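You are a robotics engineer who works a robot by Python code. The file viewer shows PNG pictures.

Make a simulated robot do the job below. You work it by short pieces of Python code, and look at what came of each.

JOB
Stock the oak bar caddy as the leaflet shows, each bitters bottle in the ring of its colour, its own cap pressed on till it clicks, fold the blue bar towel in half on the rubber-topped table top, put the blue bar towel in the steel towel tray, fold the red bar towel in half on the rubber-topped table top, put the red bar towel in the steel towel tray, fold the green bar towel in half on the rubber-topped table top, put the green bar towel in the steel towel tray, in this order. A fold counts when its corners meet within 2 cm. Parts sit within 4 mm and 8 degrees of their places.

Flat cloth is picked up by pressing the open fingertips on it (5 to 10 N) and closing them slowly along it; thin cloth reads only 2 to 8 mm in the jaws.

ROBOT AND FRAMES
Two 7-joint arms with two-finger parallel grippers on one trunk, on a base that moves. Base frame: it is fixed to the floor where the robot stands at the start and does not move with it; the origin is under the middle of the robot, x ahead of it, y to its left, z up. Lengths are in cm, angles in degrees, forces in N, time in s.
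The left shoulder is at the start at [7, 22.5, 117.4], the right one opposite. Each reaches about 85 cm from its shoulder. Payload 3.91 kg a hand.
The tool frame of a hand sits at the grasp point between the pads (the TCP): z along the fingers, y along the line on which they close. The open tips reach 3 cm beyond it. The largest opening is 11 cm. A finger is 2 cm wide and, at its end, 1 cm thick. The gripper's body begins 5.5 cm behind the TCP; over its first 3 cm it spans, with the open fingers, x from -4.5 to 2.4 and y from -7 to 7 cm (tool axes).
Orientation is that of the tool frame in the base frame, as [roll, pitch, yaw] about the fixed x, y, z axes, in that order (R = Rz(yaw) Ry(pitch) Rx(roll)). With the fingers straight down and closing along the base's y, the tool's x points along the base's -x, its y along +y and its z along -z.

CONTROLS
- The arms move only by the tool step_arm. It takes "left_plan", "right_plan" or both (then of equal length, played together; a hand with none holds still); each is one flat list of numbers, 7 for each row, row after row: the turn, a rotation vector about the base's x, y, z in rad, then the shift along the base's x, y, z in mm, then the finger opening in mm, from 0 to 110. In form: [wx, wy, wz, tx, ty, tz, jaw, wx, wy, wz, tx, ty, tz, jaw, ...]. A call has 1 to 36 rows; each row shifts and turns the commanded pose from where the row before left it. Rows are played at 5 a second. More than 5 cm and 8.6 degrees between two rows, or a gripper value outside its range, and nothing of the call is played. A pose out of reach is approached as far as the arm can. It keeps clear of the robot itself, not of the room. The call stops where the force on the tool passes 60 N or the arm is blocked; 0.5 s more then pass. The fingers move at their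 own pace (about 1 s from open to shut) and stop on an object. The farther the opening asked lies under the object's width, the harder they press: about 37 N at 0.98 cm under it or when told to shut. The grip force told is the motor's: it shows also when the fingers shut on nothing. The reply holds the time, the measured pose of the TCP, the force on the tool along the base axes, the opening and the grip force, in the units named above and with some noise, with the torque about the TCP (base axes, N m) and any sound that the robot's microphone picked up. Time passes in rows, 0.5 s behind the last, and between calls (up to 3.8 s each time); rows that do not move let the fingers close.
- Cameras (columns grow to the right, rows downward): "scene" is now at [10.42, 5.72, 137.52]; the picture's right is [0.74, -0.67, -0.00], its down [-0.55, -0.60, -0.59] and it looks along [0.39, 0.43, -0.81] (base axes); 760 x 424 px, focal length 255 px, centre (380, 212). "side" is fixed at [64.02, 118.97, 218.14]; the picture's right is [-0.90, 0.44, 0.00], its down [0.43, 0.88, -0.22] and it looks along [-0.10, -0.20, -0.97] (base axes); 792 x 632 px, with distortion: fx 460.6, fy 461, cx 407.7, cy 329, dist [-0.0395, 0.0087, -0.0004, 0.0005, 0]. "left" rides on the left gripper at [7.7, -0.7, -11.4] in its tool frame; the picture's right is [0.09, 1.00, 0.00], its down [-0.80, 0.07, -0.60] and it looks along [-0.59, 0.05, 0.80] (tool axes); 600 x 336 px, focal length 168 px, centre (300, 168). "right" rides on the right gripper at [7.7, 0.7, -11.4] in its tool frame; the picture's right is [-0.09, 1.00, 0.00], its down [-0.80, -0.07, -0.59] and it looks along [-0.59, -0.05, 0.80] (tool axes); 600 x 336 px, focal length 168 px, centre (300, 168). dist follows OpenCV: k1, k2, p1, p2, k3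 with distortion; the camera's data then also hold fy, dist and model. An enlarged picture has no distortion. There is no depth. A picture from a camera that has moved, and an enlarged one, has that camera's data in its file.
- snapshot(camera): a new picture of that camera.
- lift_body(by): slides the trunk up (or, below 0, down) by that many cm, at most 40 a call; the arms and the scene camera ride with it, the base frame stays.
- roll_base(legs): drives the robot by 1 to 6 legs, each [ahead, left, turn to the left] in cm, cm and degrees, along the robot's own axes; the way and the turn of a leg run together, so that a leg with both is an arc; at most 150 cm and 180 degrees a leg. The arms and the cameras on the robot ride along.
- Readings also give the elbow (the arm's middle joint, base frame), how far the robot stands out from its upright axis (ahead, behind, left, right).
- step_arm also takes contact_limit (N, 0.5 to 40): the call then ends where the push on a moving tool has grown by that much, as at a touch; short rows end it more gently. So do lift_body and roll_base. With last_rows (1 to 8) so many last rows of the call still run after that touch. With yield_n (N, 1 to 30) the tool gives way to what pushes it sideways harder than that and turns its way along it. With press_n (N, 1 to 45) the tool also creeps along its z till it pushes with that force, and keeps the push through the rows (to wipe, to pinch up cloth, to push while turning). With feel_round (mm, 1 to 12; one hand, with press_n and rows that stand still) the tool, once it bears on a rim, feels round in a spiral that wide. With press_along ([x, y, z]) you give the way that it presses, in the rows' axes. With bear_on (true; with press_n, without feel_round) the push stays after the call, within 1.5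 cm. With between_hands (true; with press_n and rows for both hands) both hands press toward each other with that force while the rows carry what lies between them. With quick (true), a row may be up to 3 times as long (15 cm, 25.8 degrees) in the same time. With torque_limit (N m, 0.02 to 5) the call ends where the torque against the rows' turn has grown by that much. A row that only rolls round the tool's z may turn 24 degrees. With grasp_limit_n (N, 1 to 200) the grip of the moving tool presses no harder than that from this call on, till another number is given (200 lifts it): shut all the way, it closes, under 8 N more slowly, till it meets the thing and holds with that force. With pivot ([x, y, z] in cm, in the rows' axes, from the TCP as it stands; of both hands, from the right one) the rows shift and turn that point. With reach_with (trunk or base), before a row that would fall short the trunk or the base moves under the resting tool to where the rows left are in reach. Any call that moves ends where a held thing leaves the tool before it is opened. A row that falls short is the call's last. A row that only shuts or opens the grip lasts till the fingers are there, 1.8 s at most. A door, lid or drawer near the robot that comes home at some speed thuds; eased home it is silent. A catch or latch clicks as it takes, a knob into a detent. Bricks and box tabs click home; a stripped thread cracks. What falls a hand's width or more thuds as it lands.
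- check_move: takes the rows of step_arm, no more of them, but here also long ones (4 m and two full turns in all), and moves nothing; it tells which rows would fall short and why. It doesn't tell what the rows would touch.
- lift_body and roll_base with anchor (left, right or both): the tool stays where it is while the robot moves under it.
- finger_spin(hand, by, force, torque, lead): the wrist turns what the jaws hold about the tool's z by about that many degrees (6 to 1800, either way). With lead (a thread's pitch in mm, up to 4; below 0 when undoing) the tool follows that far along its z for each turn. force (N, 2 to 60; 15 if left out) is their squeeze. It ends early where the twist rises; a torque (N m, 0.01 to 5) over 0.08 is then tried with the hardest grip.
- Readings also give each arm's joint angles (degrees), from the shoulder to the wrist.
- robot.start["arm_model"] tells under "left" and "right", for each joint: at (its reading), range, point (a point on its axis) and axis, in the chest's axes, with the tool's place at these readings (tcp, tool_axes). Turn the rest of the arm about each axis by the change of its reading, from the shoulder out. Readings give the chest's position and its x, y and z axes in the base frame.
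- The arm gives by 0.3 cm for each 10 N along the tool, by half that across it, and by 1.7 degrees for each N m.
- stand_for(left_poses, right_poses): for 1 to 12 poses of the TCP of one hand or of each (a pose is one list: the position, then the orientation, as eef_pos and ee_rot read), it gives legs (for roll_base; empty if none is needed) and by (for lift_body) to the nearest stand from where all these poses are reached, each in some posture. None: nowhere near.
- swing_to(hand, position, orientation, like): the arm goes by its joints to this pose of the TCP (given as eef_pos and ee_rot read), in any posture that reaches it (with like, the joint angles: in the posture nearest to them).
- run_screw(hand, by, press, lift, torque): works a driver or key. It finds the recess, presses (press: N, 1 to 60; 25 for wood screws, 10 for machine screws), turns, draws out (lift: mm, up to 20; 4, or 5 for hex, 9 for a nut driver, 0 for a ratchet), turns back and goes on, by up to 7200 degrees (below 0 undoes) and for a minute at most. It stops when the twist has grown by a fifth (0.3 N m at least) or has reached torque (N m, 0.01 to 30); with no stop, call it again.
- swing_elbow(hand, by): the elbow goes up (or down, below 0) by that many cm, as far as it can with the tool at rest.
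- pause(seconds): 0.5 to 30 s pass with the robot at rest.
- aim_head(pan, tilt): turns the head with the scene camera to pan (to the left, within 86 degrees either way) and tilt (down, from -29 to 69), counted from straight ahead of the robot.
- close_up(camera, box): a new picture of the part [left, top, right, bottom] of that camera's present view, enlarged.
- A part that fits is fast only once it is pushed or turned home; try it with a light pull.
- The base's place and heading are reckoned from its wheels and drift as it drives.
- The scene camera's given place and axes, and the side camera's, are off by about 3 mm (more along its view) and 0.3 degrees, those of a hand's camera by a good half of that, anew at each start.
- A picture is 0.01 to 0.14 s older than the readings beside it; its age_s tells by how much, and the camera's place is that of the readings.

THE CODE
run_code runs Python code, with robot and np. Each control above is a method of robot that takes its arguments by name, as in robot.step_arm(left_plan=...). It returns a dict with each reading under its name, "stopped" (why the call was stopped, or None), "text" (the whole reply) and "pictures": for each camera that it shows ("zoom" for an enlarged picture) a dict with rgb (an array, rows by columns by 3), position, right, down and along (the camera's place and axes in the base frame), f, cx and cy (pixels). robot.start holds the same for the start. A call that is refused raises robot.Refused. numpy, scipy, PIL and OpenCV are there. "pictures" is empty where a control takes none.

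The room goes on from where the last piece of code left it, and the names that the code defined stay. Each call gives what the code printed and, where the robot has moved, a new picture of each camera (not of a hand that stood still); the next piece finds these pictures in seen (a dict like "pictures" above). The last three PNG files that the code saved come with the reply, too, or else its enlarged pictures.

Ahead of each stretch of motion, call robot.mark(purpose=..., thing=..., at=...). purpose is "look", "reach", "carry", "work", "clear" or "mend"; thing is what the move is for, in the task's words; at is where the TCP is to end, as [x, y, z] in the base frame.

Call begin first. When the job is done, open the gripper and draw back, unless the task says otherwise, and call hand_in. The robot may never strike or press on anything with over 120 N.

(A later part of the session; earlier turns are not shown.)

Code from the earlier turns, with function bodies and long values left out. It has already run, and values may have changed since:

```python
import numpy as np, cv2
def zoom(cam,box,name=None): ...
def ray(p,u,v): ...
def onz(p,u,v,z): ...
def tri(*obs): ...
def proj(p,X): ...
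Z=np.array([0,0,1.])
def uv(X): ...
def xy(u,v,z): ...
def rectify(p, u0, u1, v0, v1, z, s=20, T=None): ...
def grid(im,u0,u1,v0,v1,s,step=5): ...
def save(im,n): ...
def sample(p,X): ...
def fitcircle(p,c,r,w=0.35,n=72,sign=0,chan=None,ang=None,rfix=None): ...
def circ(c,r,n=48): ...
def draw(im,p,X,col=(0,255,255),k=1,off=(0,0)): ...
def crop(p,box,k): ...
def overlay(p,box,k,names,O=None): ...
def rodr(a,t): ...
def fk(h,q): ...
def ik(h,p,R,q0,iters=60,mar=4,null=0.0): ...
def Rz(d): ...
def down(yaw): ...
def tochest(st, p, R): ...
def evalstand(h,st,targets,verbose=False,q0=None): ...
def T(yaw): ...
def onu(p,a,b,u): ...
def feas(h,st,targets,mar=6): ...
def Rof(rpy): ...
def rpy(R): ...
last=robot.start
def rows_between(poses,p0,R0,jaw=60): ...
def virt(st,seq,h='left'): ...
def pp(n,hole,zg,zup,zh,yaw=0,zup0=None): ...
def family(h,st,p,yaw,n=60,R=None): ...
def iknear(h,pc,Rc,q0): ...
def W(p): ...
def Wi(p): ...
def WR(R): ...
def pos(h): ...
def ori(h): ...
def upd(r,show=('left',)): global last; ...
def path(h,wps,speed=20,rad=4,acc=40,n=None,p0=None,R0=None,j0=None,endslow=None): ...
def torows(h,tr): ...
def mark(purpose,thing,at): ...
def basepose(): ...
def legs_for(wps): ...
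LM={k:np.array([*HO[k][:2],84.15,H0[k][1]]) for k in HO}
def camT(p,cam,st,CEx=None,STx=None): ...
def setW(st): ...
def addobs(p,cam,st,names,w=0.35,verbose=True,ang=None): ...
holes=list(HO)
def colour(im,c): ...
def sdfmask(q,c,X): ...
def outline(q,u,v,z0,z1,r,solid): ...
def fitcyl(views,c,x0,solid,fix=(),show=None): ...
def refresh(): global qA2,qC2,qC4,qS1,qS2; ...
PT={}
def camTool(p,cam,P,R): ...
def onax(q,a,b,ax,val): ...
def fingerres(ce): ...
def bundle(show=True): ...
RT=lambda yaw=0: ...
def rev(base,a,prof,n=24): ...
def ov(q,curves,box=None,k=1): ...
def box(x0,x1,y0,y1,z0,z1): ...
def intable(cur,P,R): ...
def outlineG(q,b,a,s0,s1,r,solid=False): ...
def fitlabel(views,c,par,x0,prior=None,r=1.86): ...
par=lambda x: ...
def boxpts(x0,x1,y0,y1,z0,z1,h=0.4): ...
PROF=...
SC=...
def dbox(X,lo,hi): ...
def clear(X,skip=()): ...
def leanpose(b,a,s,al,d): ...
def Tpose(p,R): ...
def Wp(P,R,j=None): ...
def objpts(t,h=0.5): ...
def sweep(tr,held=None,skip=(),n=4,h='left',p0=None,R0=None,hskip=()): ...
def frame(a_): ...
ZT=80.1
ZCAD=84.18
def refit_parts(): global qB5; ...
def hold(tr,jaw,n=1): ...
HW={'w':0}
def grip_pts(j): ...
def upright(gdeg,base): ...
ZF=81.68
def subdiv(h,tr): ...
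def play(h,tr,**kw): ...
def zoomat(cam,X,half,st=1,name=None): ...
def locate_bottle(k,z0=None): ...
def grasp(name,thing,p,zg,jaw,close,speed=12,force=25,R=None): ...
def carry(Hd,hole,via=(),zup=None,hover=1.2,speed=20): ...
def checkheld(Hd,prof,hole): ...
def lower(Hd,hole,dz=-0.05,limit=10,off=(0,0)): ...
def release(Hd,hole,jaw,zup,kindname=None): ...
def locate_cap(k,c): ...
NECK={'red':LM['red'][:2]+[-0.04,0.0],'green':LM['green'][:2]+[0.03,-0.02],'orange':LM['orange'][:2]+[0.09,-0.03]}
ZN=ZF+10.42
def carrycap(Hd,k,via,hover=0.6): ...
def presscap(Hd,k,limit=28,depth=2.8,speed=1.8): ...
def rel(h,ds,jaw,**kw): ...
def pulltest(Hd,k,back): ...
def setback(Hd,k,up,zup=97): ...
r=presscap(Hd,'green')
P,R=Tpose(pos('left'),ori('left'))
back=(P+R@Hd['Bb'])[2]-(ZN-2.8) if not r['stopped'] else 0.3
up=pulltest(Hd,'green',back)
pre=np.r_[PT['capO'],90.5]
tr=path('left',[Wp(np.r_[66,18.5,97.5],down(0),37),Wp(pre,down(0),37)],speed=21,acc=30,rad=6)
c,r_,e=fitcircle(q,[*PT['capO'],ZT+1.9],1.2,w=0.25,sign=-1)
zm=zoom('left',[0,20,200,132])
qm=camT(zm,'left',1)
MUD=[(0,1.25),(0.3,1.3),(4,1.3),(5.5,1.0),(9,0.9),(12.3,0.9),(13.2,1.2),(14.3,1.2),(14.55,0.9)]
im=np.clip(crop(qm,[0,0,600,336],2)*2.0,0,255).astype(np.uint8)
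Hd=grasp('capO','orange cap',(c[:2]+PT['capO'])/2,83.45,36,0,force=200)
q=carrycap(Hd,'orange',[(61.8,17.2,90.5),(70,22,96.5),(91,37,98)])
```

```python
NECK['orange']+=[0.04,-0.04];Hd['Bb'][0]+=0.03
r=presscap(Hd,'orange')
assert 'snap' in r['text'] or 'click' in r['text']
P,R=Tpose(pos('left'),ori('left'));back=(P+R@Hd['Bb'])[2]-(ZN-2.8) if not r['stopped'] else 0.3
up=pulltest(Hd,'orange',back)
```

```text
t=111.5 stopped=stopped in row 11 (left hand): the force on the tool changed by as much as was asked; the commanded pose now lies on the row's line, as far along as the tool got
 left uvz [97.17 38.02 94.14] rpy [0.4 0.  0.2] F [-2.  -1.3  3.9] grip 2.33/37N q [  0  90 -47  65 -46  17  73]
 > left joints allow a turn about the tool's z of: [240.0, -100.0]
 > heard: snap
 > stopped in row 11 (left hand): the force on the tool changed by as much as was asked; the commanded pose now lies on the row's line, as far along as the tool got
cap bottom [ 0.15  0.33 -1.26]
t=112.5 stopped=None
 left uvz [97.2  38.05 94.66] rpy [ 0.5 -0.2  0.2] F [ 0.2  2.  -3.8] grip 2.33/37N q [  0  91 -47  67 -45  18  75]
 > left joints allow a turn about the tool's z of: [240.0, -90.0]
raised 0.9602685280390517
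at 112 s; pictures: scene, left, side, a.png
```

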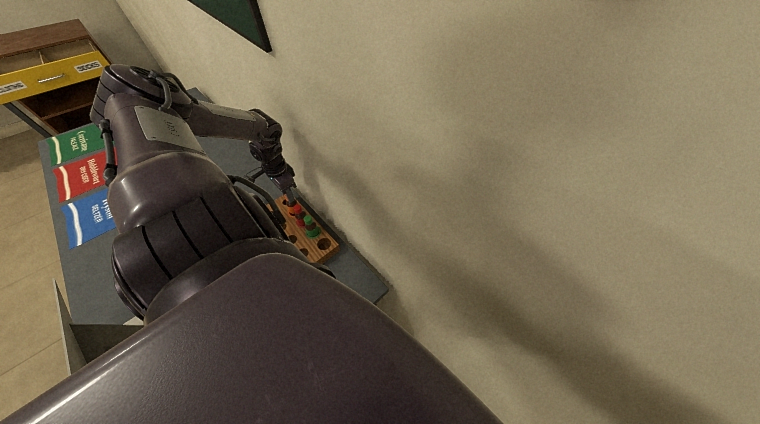

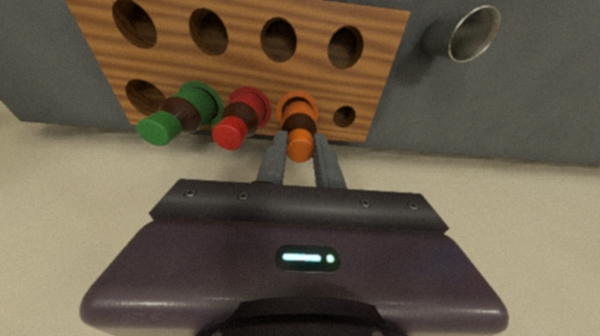

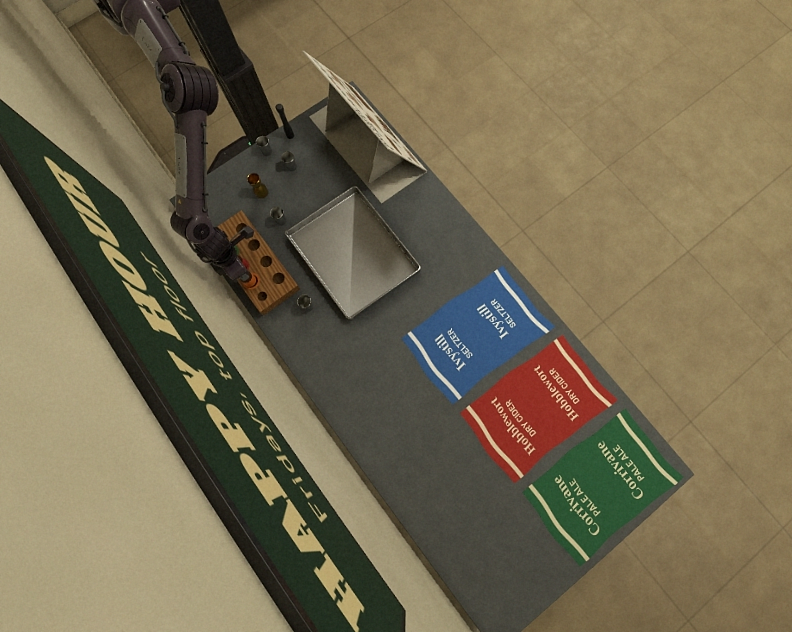

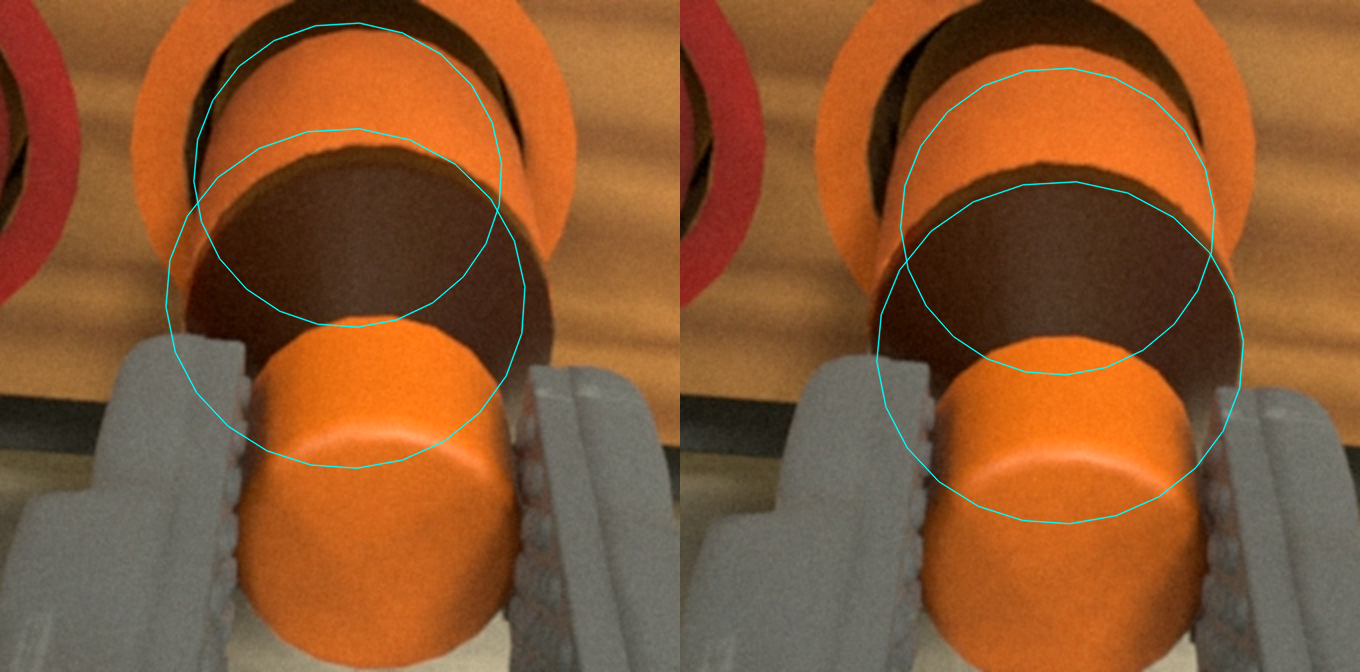

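```python
z1=zoom('left',[100,0,380,135]);addobs(z1,'left',1,['c3','c2','c1','mud'],w=0.3)
P,R=Tpose(pos('left'),ori('left'));R0_=down(0)
P1=np.r_[LM['orange'][:2]+[0.04,0],ZN-1.32]-R0_@Hd['Bb'];SC['orange']=('capped',SC['orange'][1]);HW['w']=0
out=np.r_[P1[:2],97]
tr=[Wp(P1+[0,0,0.3],R0_,0),Wp(P1,R0_,0),Wp(P1,R0_,0),Wp(P1,R0_,38)]+path('left',[Wp(out,R0_,38)],speed=20,acc=40,j0=38,p0=W(P1),R0=WR(R0_))
mark('clear','orange cap',W(out));play('left',tr)
pre=np.r_[PT['jig'],94]
tr=path('left',[Wp(np.r_[89,30,97.8],down(0),48),Wp(np.r_[79,14,97],down(0),54),Wp(pre,down(0),54)],speed=21,acc=30,rad=6);print(len(tr),sweep(tr,n=5))
mark('reach','jigger',W(np.r_[PT['jig'],89.5]))
play('left',tr)
z,q=zoomat('left',np.r_[PT['jig'],ZT+5],45)
JIG=[(0,2.15),(2.5,2.05),(4.8,1.0),(6.8,1.85),(8.65,1.98)]
save(ov(q,rev([*PT['jig'],ZT],Z,JIG),None,2),'a.png')
z2,q2=zoomat('side',np.r_[LM['red'][:2],87],40,0)
save(ov(q2,sum([rev([*LM[k][:2],ZF],Z,[(6.55,1.86),(11.1,1.2)]) for k in ('red','green','orange')],[])+[circ(LM[k][:3],LM[k][3]) for k in holes if k not in NECK]),'b.png')
```

```text
left c3 0.02 -0.02 r-0.00 e0.008 | c2 0.02 -0.02 r-0.00 e0.008 | c1 0.02 -0.01 r-0.00 e0.010 | mud 0.02 -0.01 r-0.00 e0.011
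t=114.6 stopped=None
 left uvz [96.9  37.78 97.04] rpy [-0.3 -0.1  0.2] F [-1.3 -0.8 -1. ] grip 3.85/0N q [ -1  97 -50  72 -43  21  78]
 > left joints allow a turn about the tool's z of: [300.0, -90.0]
12 [(1.66, 'orange', 0), (1.79, 'red', 1), (2.36, 'jig', 11), (3.8, 'wall', 0), (4.58, 'green', 3)]
t=117.9 stopped=None
 left uvz [77.5  12.16 94.05] rpy [ 0.3  0.1 -0. ] F [-0.7  1.  -0.1] grip 5.37/0N q [  0 109 -93 127   3 -18  88]
 > left joints allow a turn about the tool's z of: [270.0, -80.0]
at 118 s; pictures: scene, left, side, a.png, b.png
```

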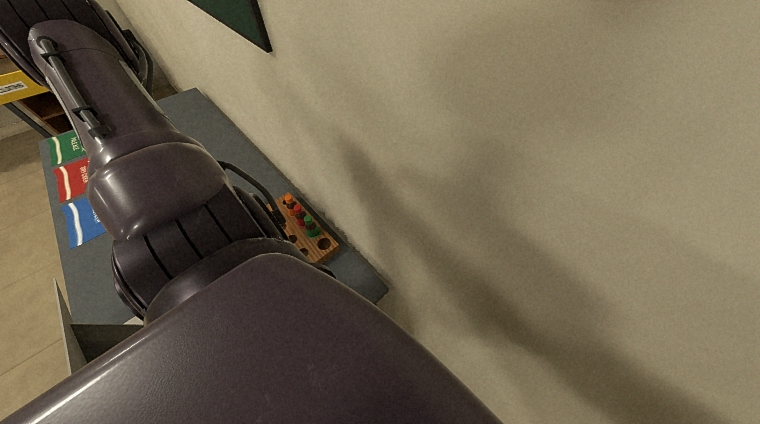

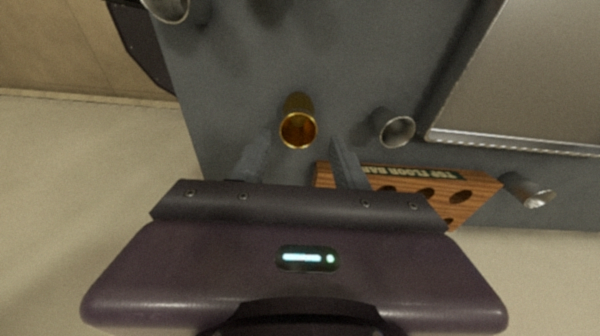

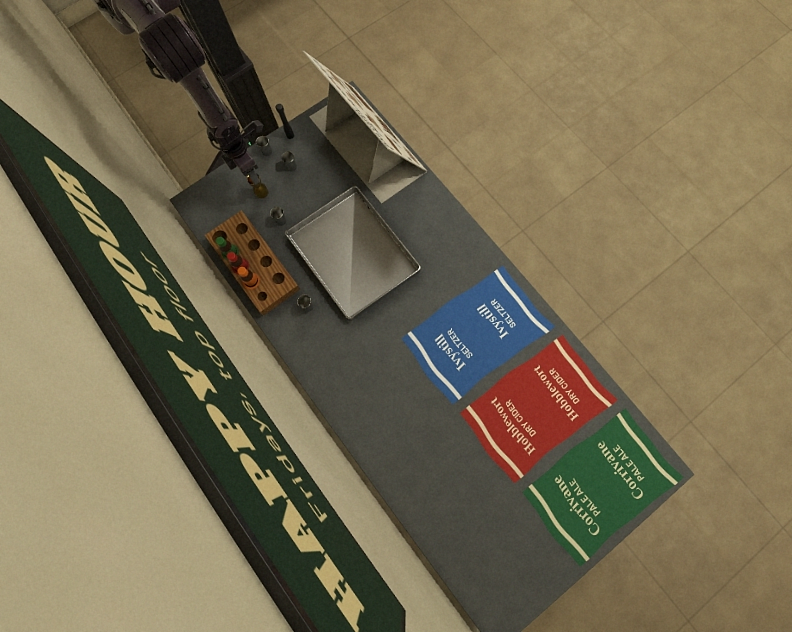

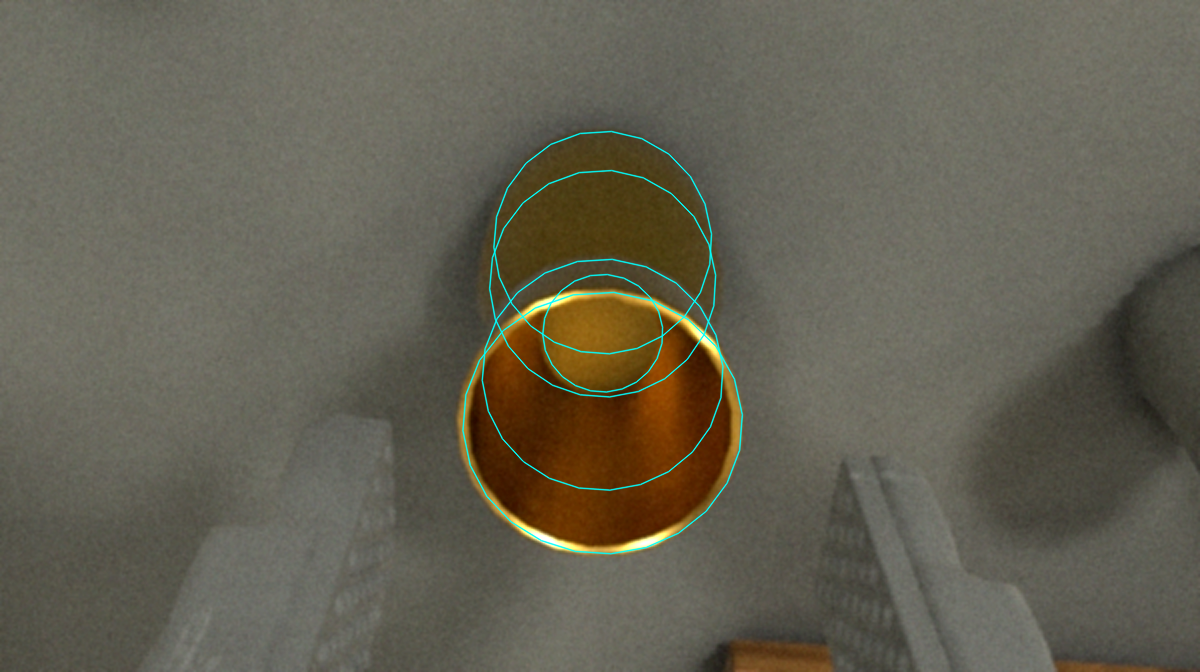

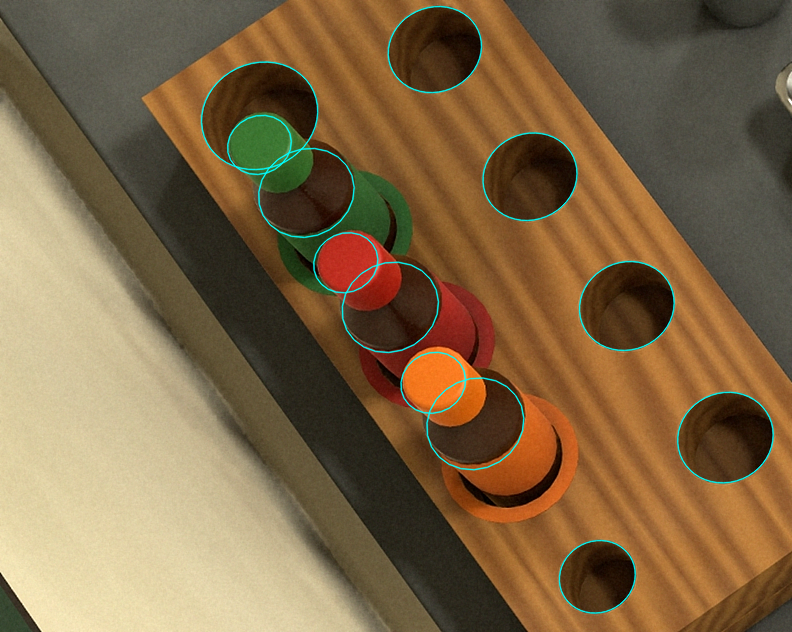

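```python
PROF['capped']=[(0,1.86),(7.1,1.86),(8.2,1.25),(11.15,1.25)]
Hd=grasp('jig','jigger',PT['jig']+[-0.02,-0.04],89.3,52,20,force=18)
carry(Hd,'jig',via=[(77.8,12.1,93.5),(86,14.5,96.5)])
z=checkheld(Hd,[(0,2.15),(8.65,2.0)],'jig')
z,q=zoomat('left',np.r_[LM['red'][:2],88],55)
save(ov(q,sum([rev([*LM[k][:2],ZF],Z,[(2.8,1.86),(6.55,1.86),(11.1,1.2)]) for k in ('red','green','orange')],[]),None,2),'b.png')
```

```text
clear [(6.2, 'table', 4), (6.78, 'cupB', 4), (7.95, 'caddy', 4)]
t=120.7 stopped=None
 left uvz [77.46 11.98 89.24] rpy [-0.2  0.1 -0. ] F [-2.6  1.4  0.5] grip 3.78/18N q [  0  99 -93 119   3 -19  89]
 > left joints allow a turn about the tool's z of: [260.0, -80.0]
in hand [0.01 0.05 9.14]
11 clear [(1.2, 'held-caddy', 10), (1.91, 'green', 10), (2.34, 'held-green', 9), (3.62, 'wall', 10)]
t=123.8 stopped=None
 left uvz [96.89 19.36 94.49] rpy [ 0.1 -0.2 -0. ] F [-1.6 -0.3 -0.5] grip 3.76/18N q [ 10 100 -62 107 -38  -4  99]
 > left joints allow a turn about the tool's z of: [300.0, -70.0]
foot off [ 0.04 -0.01  1.17]
at 124 s; pictures: scene, left, side, a.png, b.png
```

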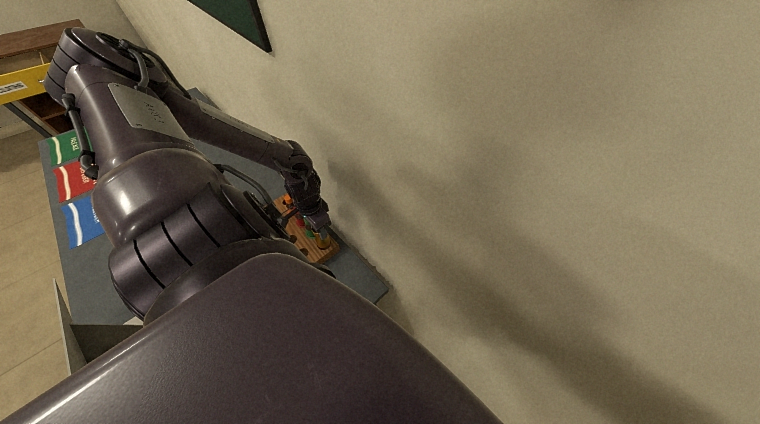

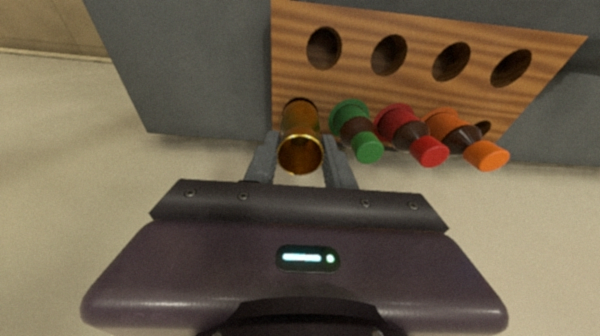

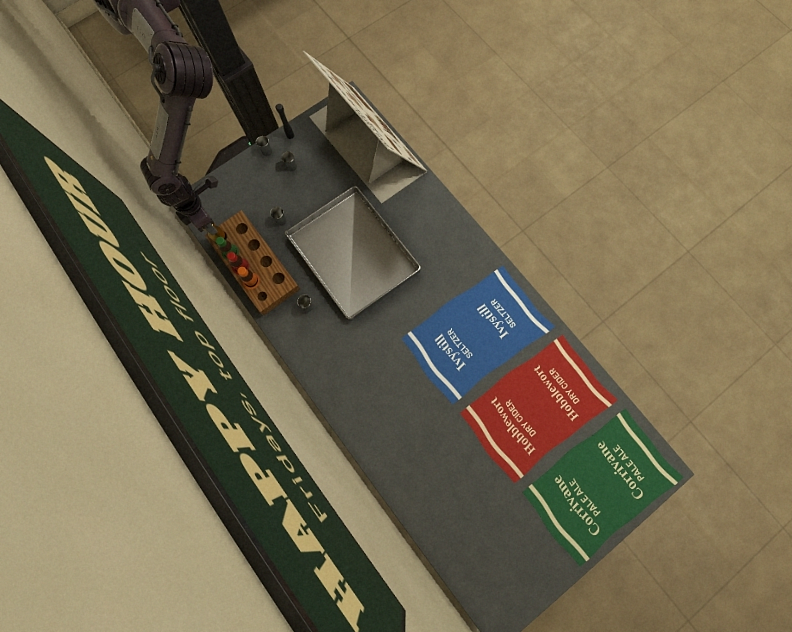

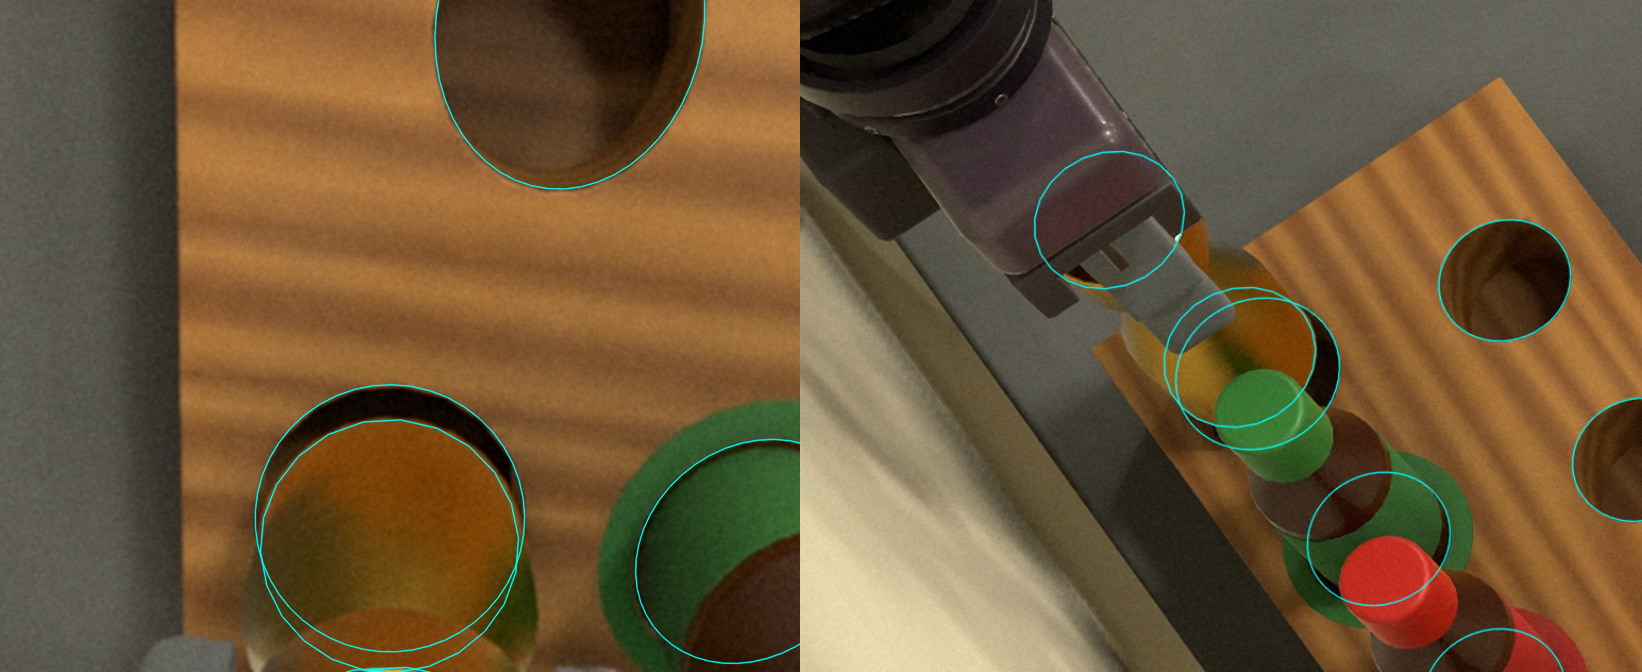

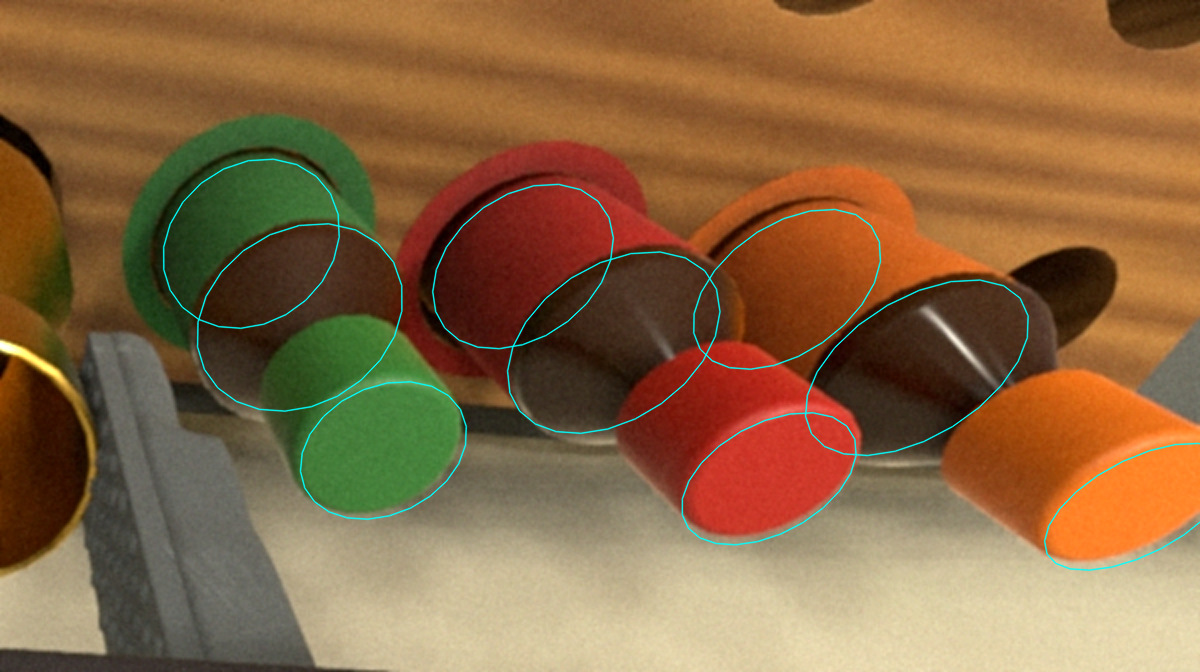

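```python
d=lower(Hd,'jig',off=(0.03,0));assert d<0.3
release(Hd,'jig',46,95)
pre=np.r_[PT['mud'],98.8]
tr=path('left',[Wp(np.r_[88,14,97],down(0),44),Wp(np.r_[64,2.5,99.8],down(0),42),Wp(pre,down(0),42)],speed=20,acc=22,rad=6);print(len(tr),sweep(tr,n=5))
print(robot.check_move(left_plan=torows('left',tr+[Wp(np.r_[PT['mud'],94],down(0),37)]))['text'])
mark('reach','muddler',W(np.r_[PT['mud'],94]))
play('left',tr)
z,q=zoomat('left',np.r_[PT['mud'],ZT+10],45)
MUD=[(0,1.3),(4,1.3),(6.5,0.85),(12,0.85),(13.2,1.2),(14.3,1.2),(14.55,0.9)]
save(ov(q,rev([*PT['mud'],ZT],Z,MUD),None,2),'a.png')
```

```text
t=125.9 stopped=None
 left uvz [96.87 19.38 90.85] rpy [ 0.1 -0.1 -0. ] F [-0.2  1.3 -1.3] grip 3.76/18N q [  9  94 -62 101 -37  -6  97]
 > left joints allow a turn about the tool's z of: [270.0, -70.0]
foot [0.01 0.01 0.03]
clear [(0.3, 'jig', 0), (1.14, 'green', 0), (3.63, 'wall', 2)]
t=127.7 stopped=None
 left uvz [96.82 19.35 95.04] rpy [-0.2  0.2 -0. ] F [-1.2  0.8 -2.1] grip 4.58/0N q [ 10 100 -61 107 -39  -3 100]
 > left joints allow a turn about the tool's z of: [300.0, -70.0]
16 [(1.24, 'mud', 14), (1.75, 'jig', 0), (1.91, 'green', 0), (3.48, 'leaflet', 15), (3.82, 'wall', 0)]
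every row is in reach
t=132.0 stopped=None
 left uvz [57.61 -0.03 98.73] rpy [ 0.2  0.  -0. ] F [-1.   1.5 -3. ] grip 4.27/0N q [ -26   79 -123  127   71  -26   50]
 > left joints allow a turn about the tool's z of: [220.0, -120.0]
at 132 s; pictures: scene, left, side, a.png
```

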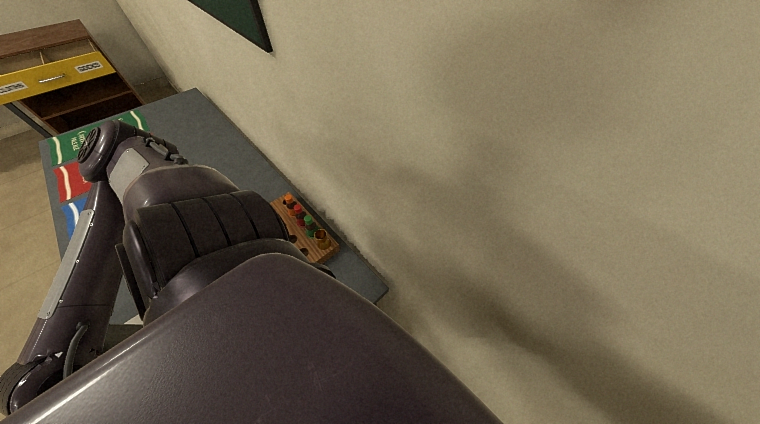

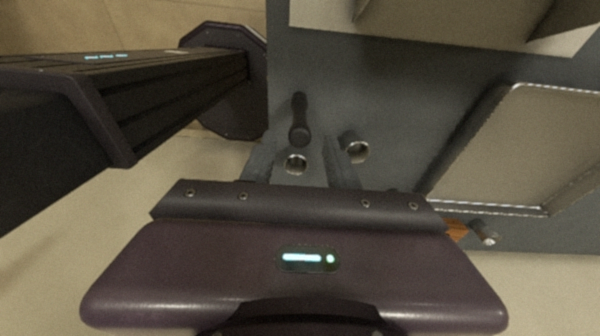

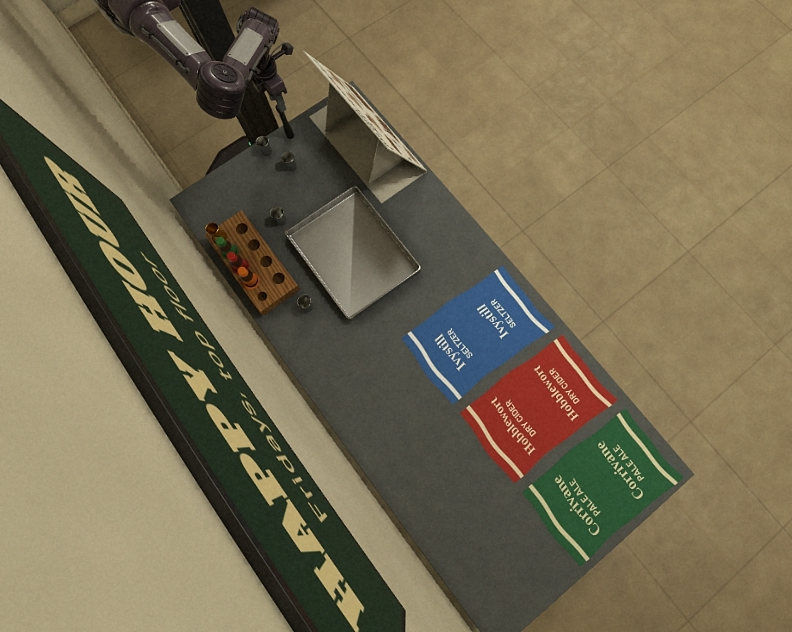

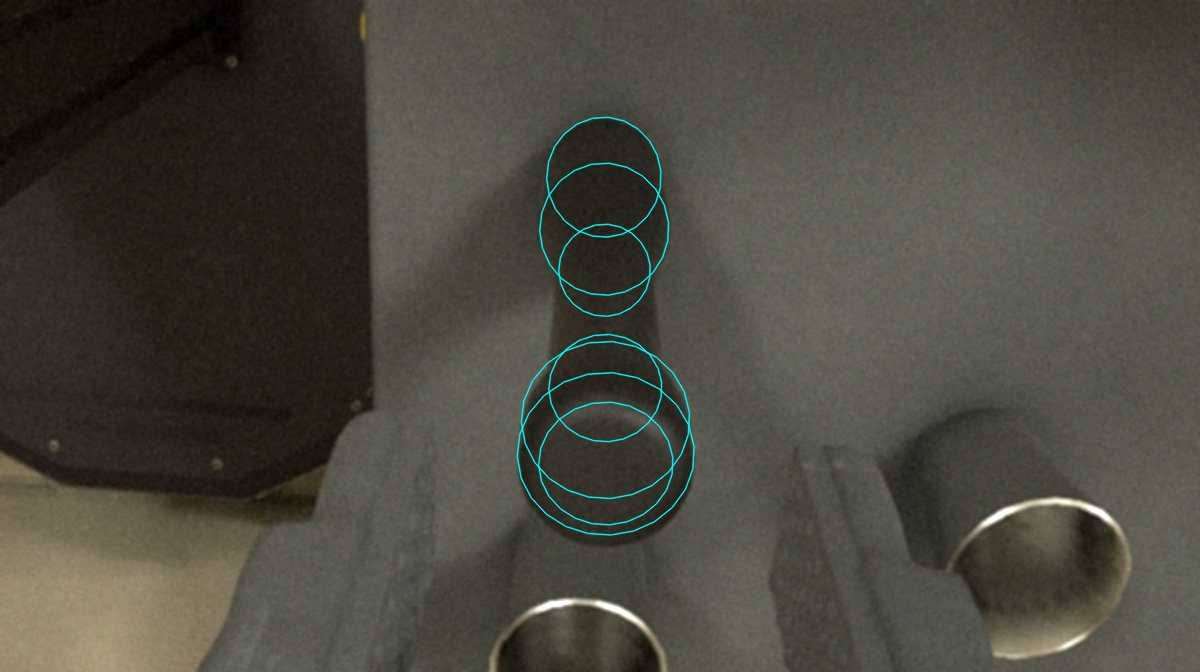

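```python
PROF['mud']=[(0,1.3),(4,1.3),(6.5,0.87),(12,0.87),(13.2,1.22),(14.8,1.22)]
via=[(57.9,0.4,98.5),(66,11,102),(89.5,42,102)]
seq=[Wp(np.r_[PT['mud'],94.3],down(0),24)]+[Wp(np.array(x,float),down(0),24) for x in via]+[Wp(np.r_[LM['mud'][:2],z_],down(0),24) for z_ in (101.5,99.5,95.7)]
t=robot.check_move(left_plan=torows('left',seq))['text'];print(t);assert 'every row' in t
Hd=grasp('mud','muddler',PT['mud']+[0.02,0],94.3,40,0,force=28)
carry(Hd,'mud',via=via)
z=checkheld(Hd,[(0,1.3),(4,1.3)],'mud')
```

```text
left hand would fall short: row 7 (row 7: joint 1 at its end (1 is at the shoulder); short by 1.0 cm and 0.0 degrees; another posture of the arm reaches the last pose; with reach_with the robot looks for a place from which the rows are in reach)
Traceback (most recent call last):
  File "code59", line 5, in <module>
    t=robot.check_move(left_plan=torows('left',seq))['text'];print(t);assert 'every row' in t
                                                                             ^^^^^^^^^^^^^^^^
AssertionError
at 132 s; pictures: scene, side
```

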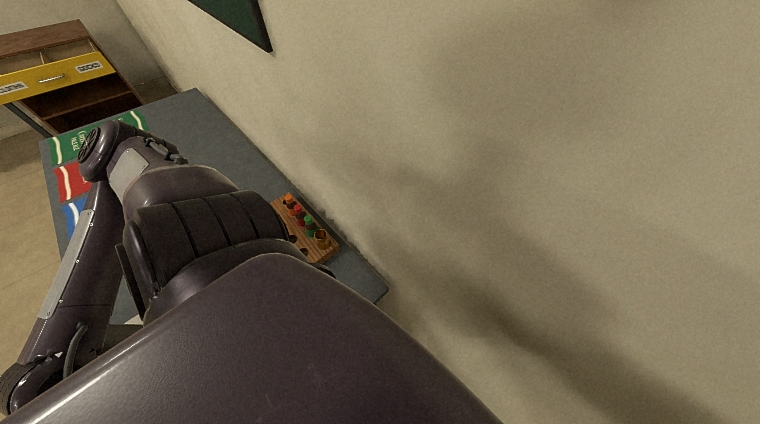

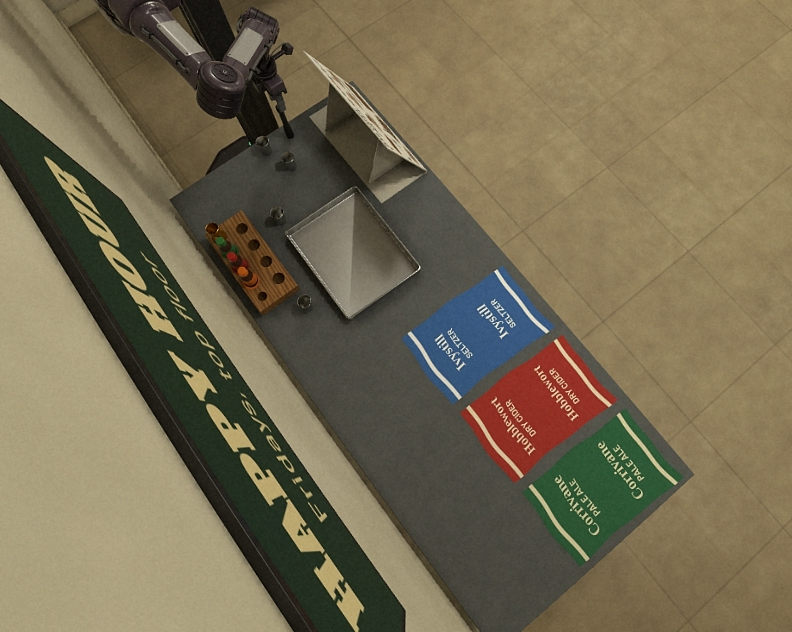

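```python
def testcarry(zg,via,hole='mud',zend=None,jaw=24,p=None):
    p=PT['mud'] if p is None else p
    Pg=np.r_[p,zg];foot=zg-ZT
    tr=path('left',[Wp(np.array(x,float),down(0),jaw) for x in via]+[Wp(np.r_[LM[hole][:2],ZCAD+3.2+foot],down(0)),Wp(np.r_[LM[hole][:2],ZCAD+1.2+foot],down(0))],speed=20,acc=25,rad=5,p0=W(Pg),j0=jaw)
    seq=[Wp(Pg,down(0),jaw)]+tr+[Wp(np.r_[LM[hole][:2],ZF+foot-d],down(0),jaw) for d in (-2,0,1.0)]
    return len(seq),robot.check_move(left_plan=torows('left',seq))['text'][:140]
for zg in (94.3,96):
    dz=zg-94.3
    for via in ([(57.9,0.4,98.5+dz),(66,11,102+dz),(89.5,42,102+dz)],[(58,0.3,99+dz),(70,9,101.8+dz),(86,16,102+dz),(90,42,102+dz)],[(57.8,0.6,98.5+dz),(59,18,101+dz),(75,42,101.5+dz)],[(58,0.3,99+dz),(70,13,104+dz),(89,38,107+dz)]):
        print(zg,via,testcarry(zg,via))
```

```text
94.3 [(57.9, 0.4, 98.5), (66, 11, 102.0), (89.5, 42, 102.0)] (25, 'left hand would fall short: row 24, 25 (row 24: joint 1 at its end (1 is at the shoulder); short by 0.9 cm and 0.0 degrees; another posture ')
94.3 [(58, 0.3, 99.0), (70, 9, 101.8), (86, 16, 102.0), (90, 42, 102.0)] (26, 'left hand would fall short: row 25, 26 (row 25: joint 1 at its end (1 is at the shoulder); short by 0.8 cm and 0.0 degrees; another posture ')
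94.3 [(57.8, 0.6, 98.5), (59, 18, 101.0), (75, 42, 101.5)] (27, 'left hand would fall short: row 26, 27 (row 26: joint 1 at its end (1 is at the shoulder); short by 0.8 cm and 0.0 degrees; another posture ')
94.3 [(58, 0.3, 99.0), (70, 13, 104.0), (89, 38, 107.0)] (25, 'left hand would fall short: row 24, 25 (row 24: joint 1 at its end (1 is at the shoulder); short by 0.8 cm and 0.0 degrees; another posture ')
96 [(57.9, 0.4, 100.2), (66, 11, 103.7), (89.5, 42, 103.7)] (25, 'every row is in reach')
96 [(58, 0.3, 100.7), (70, 9, 103.5), (86, 16, 103.7), (90, 42, 103.7)] (26, 'every row is in reach')
96 [(57.8, 0.6, 100.2), (59, 18, 102.7), (75, 42, 103.2)] (27, 'every row is in reach')
96 [(58, 0.3, 100.7), (70, 13, 105.7), (89, 38, 108.7)] (25, 'every row is in reach')
at 132 s; pictures: scene, side
```

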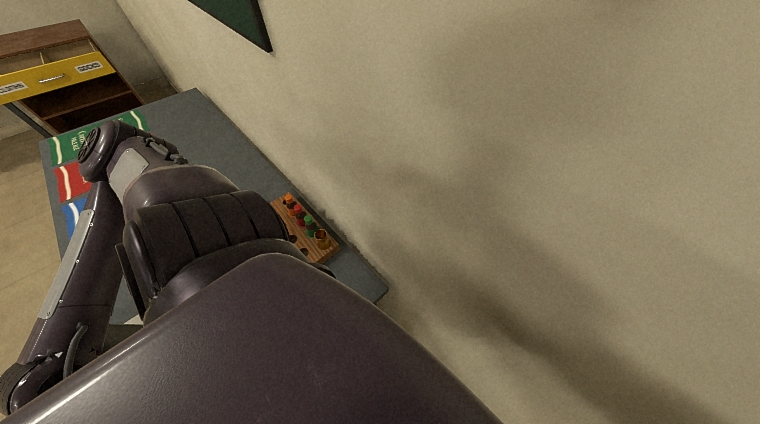

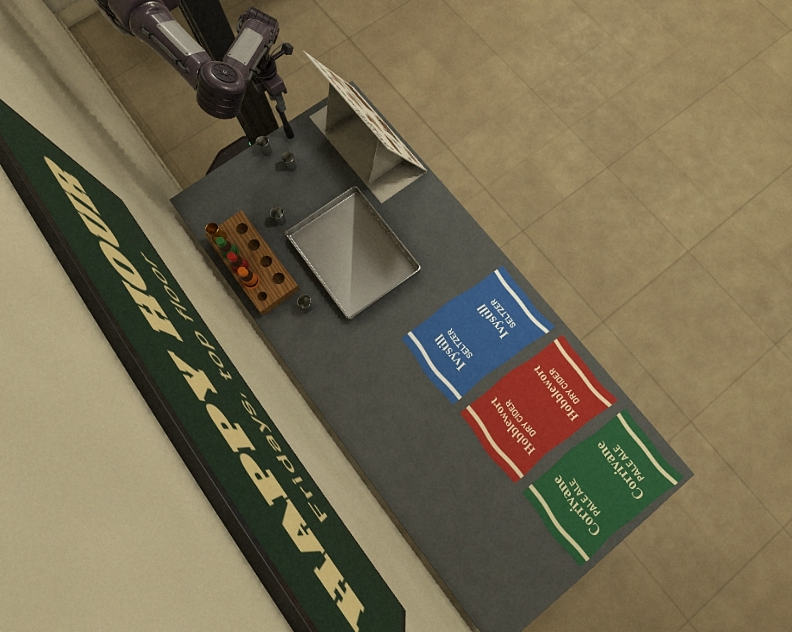

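```python
Hd=grasp('mud','muddler',PT['mud']+[0.02,0],95.9,40,0,force=30,speed=8)
carry(Hd,'mud',via=[(57.9,0.4,100.1),(66,11,103.6),(89.5,42,103.6)])
z=checkheld(Hd,[(0,1.3),(4,1.3)],'mud');print(last['left_elbow'],Wi(last['left_elbow']))
```

```text
clear [(2.72, 'leaflet', 2), (9.85, 'cupC', 3), (9.89, 'cupD', 3)]
t=134.6 stopped=None
 left uvz [57.69  0.   95.86] rpy [-0.4  0.  -0. ] F [-2.3  2.1  0.3] grip 2.24/30N q [ -24   77 -120  123   65  -28   55]
 > left joints allow a turn about the tool's z of: [230.0, -120.0]
in hand [ 0.06  0.06 15.76]
21 clear [(0.94, 'held-cupD', 5), (1.2, 'held-caddy', 20), (1.99, 'held-cupB', 10), (2.8, 'leaflet', 0)]
t=140.0 stopped=None
 left uvz [ 96.95  43.95 101.17] rpy [ 0.3 -0.1  0.1] F [-1.8  0.8 -0.1] grip 2.24/29N q [-46 112 -36  64  -7  40 104]
 > left joints allow a turn about the tool's z of: [300.0, -140.0]
foot off [-0.    0.05  1.23]
[80.8, 38.5, 146.1] [ 87.48  20.31 146.1 ]
at 140 s; pictures: scene, left, side, a.png
```

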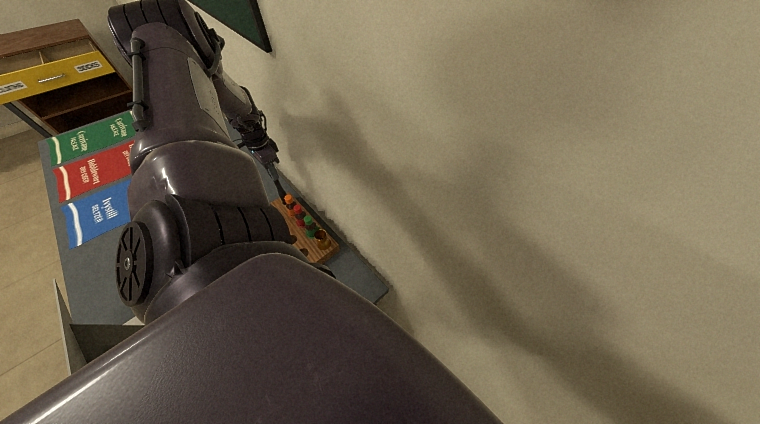

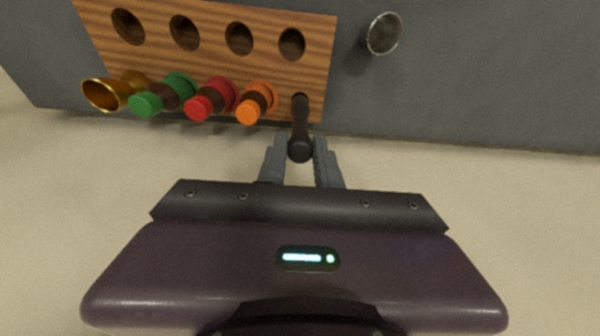

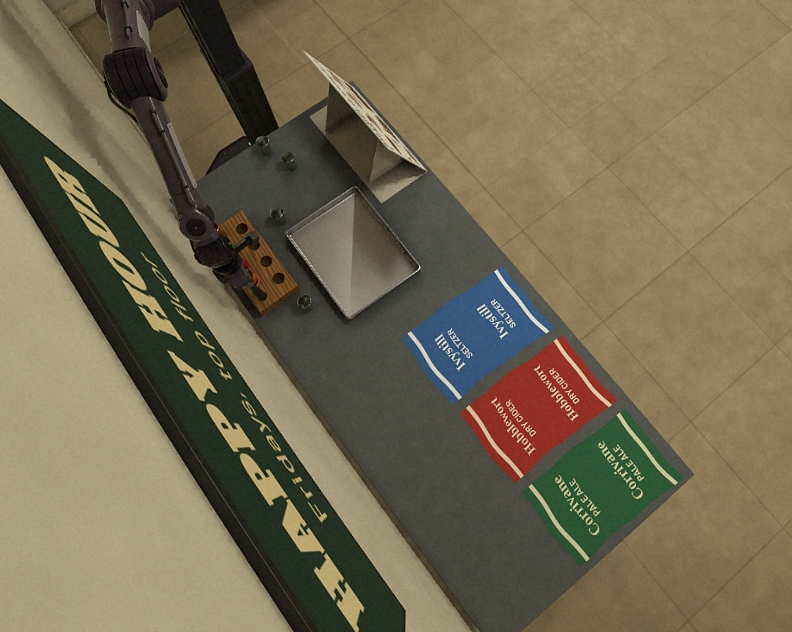

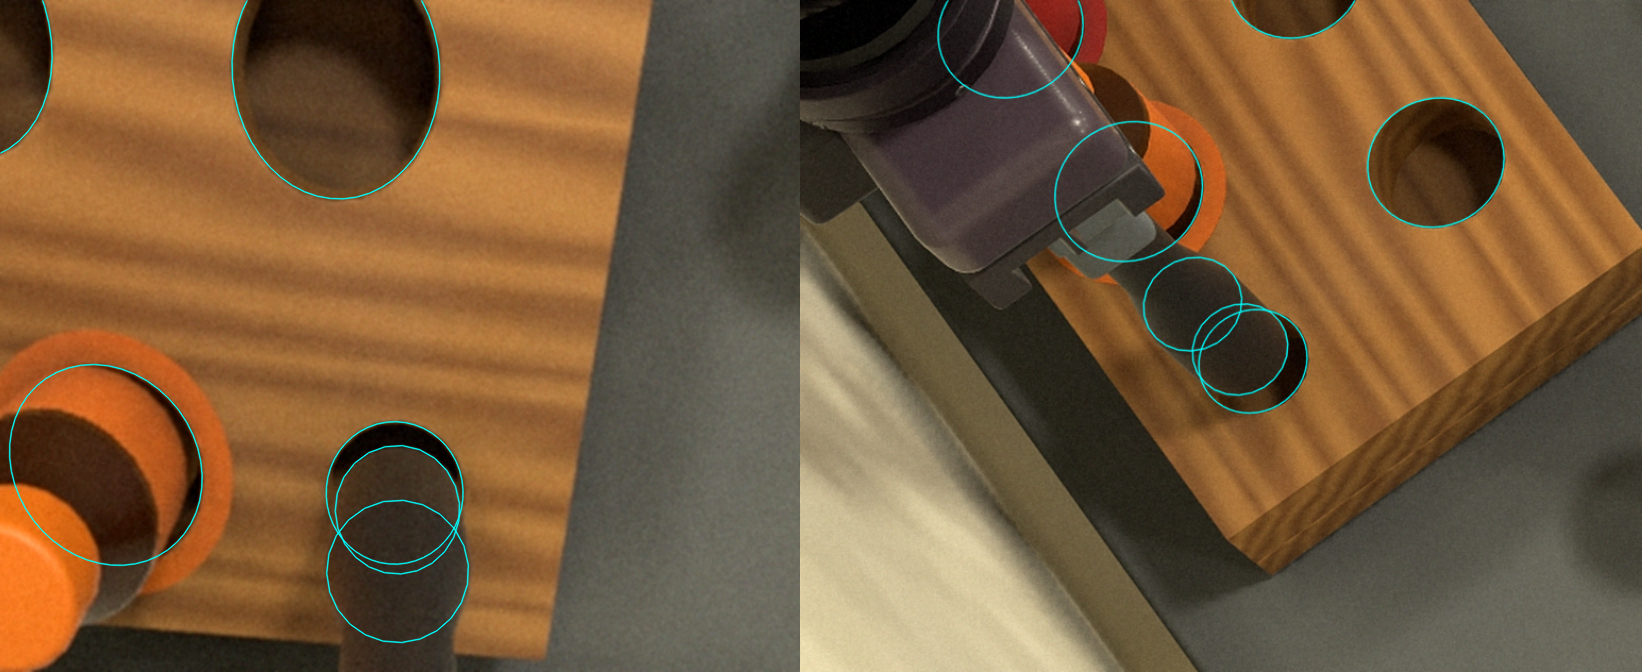

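```python
z,q=zoomat('left',np.r_[PT['cupA'],84],35);save(ov(q,[circ(LM['ocupA'][:3],2.08),circ([*PT['cupA'],ZT],1.65)],None,2),'b.png')
d=lower(Hd,'mud');assert d<0.3
release(Hd,'mud',36,101)
pre=np.r_[PT['cupB'],91.5]
tr=path('left',[Wp(np.r_[89,38,101],down(0),46),Wp(pre+[1,1,3],down(0),56),Wp(pre,down(0),56)],speed=21,acc=30,rad=6);print(len(tr),sweep(tr,n=5))
mark('reach','cup',W(np.r_[PT['cupB'],86.9]))
play('left',tr)
def locate_cup(k):
    z,q=zoomat('left',np.r_[PT[k],84],36)
    c,r_,e=fitcircle(q,LM['o'+k][:3],2.1,w=0.2,sign=-1);print(k,'rim',c,'shift',c[:2]-PT[k],round(r_,2),round(e,3))
    save(ov(q,[circ(c,r_),circ([*c[:2],ZT],1.65)],None,2),'a.png');return c[:2],e
p2,e=locate_cup('cupB')
```

```text
t=142.2 stopped=None
 left uvz [96.93 43.96 97.47] rpy [ 0.2  0.  -0. ] F [-0.3  0.3 -0.2] grip 2.24/29N q [-63 110 -22  59  -4  40 106]
 > left joints allow a turn about the tool's z of: [280.0, -90.0]
foot [-0.05  0.04  0.03]
clear [(0.57, 'mud', 0), (2.61, 'orange', 0), (3.57, 'wall', 0)]
t=143.9 stopped=None
 left uvz [ 96.88  43.98 100.91] rpy [ 0.2  0.1 -0. ] F [-1.7 -0.  -2.5] grip 3.63/0N q [-48 112 -35  64  -6  41 105]
 > left joints allow a turn about the tool's z of: [300.0, -110.0]
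11 [(1.45, 'mud', 1), (2.74, 'cupB', 10), (3.83, 'wall', 0), (5.15, 'orange', 1), (6.05, 'tray', 10)]
t=146.9 stopped=None
 left uvz [77.99 24.53 91.53] rpy [-0.7  0.  -0. ] F [ 0.2 -1.7  0.3] grip 5.54/0N q [-31 108 -70 104  12   2  97]
 > left joints allow a turn about the tool's z of: [280.0, -80.0]
cupB rim [77.89 24.52 85.84] shift [-0.05 -0.04] 2.08 0.007
at 147 s; pictures: scene, left, side, b.png, a.png
```

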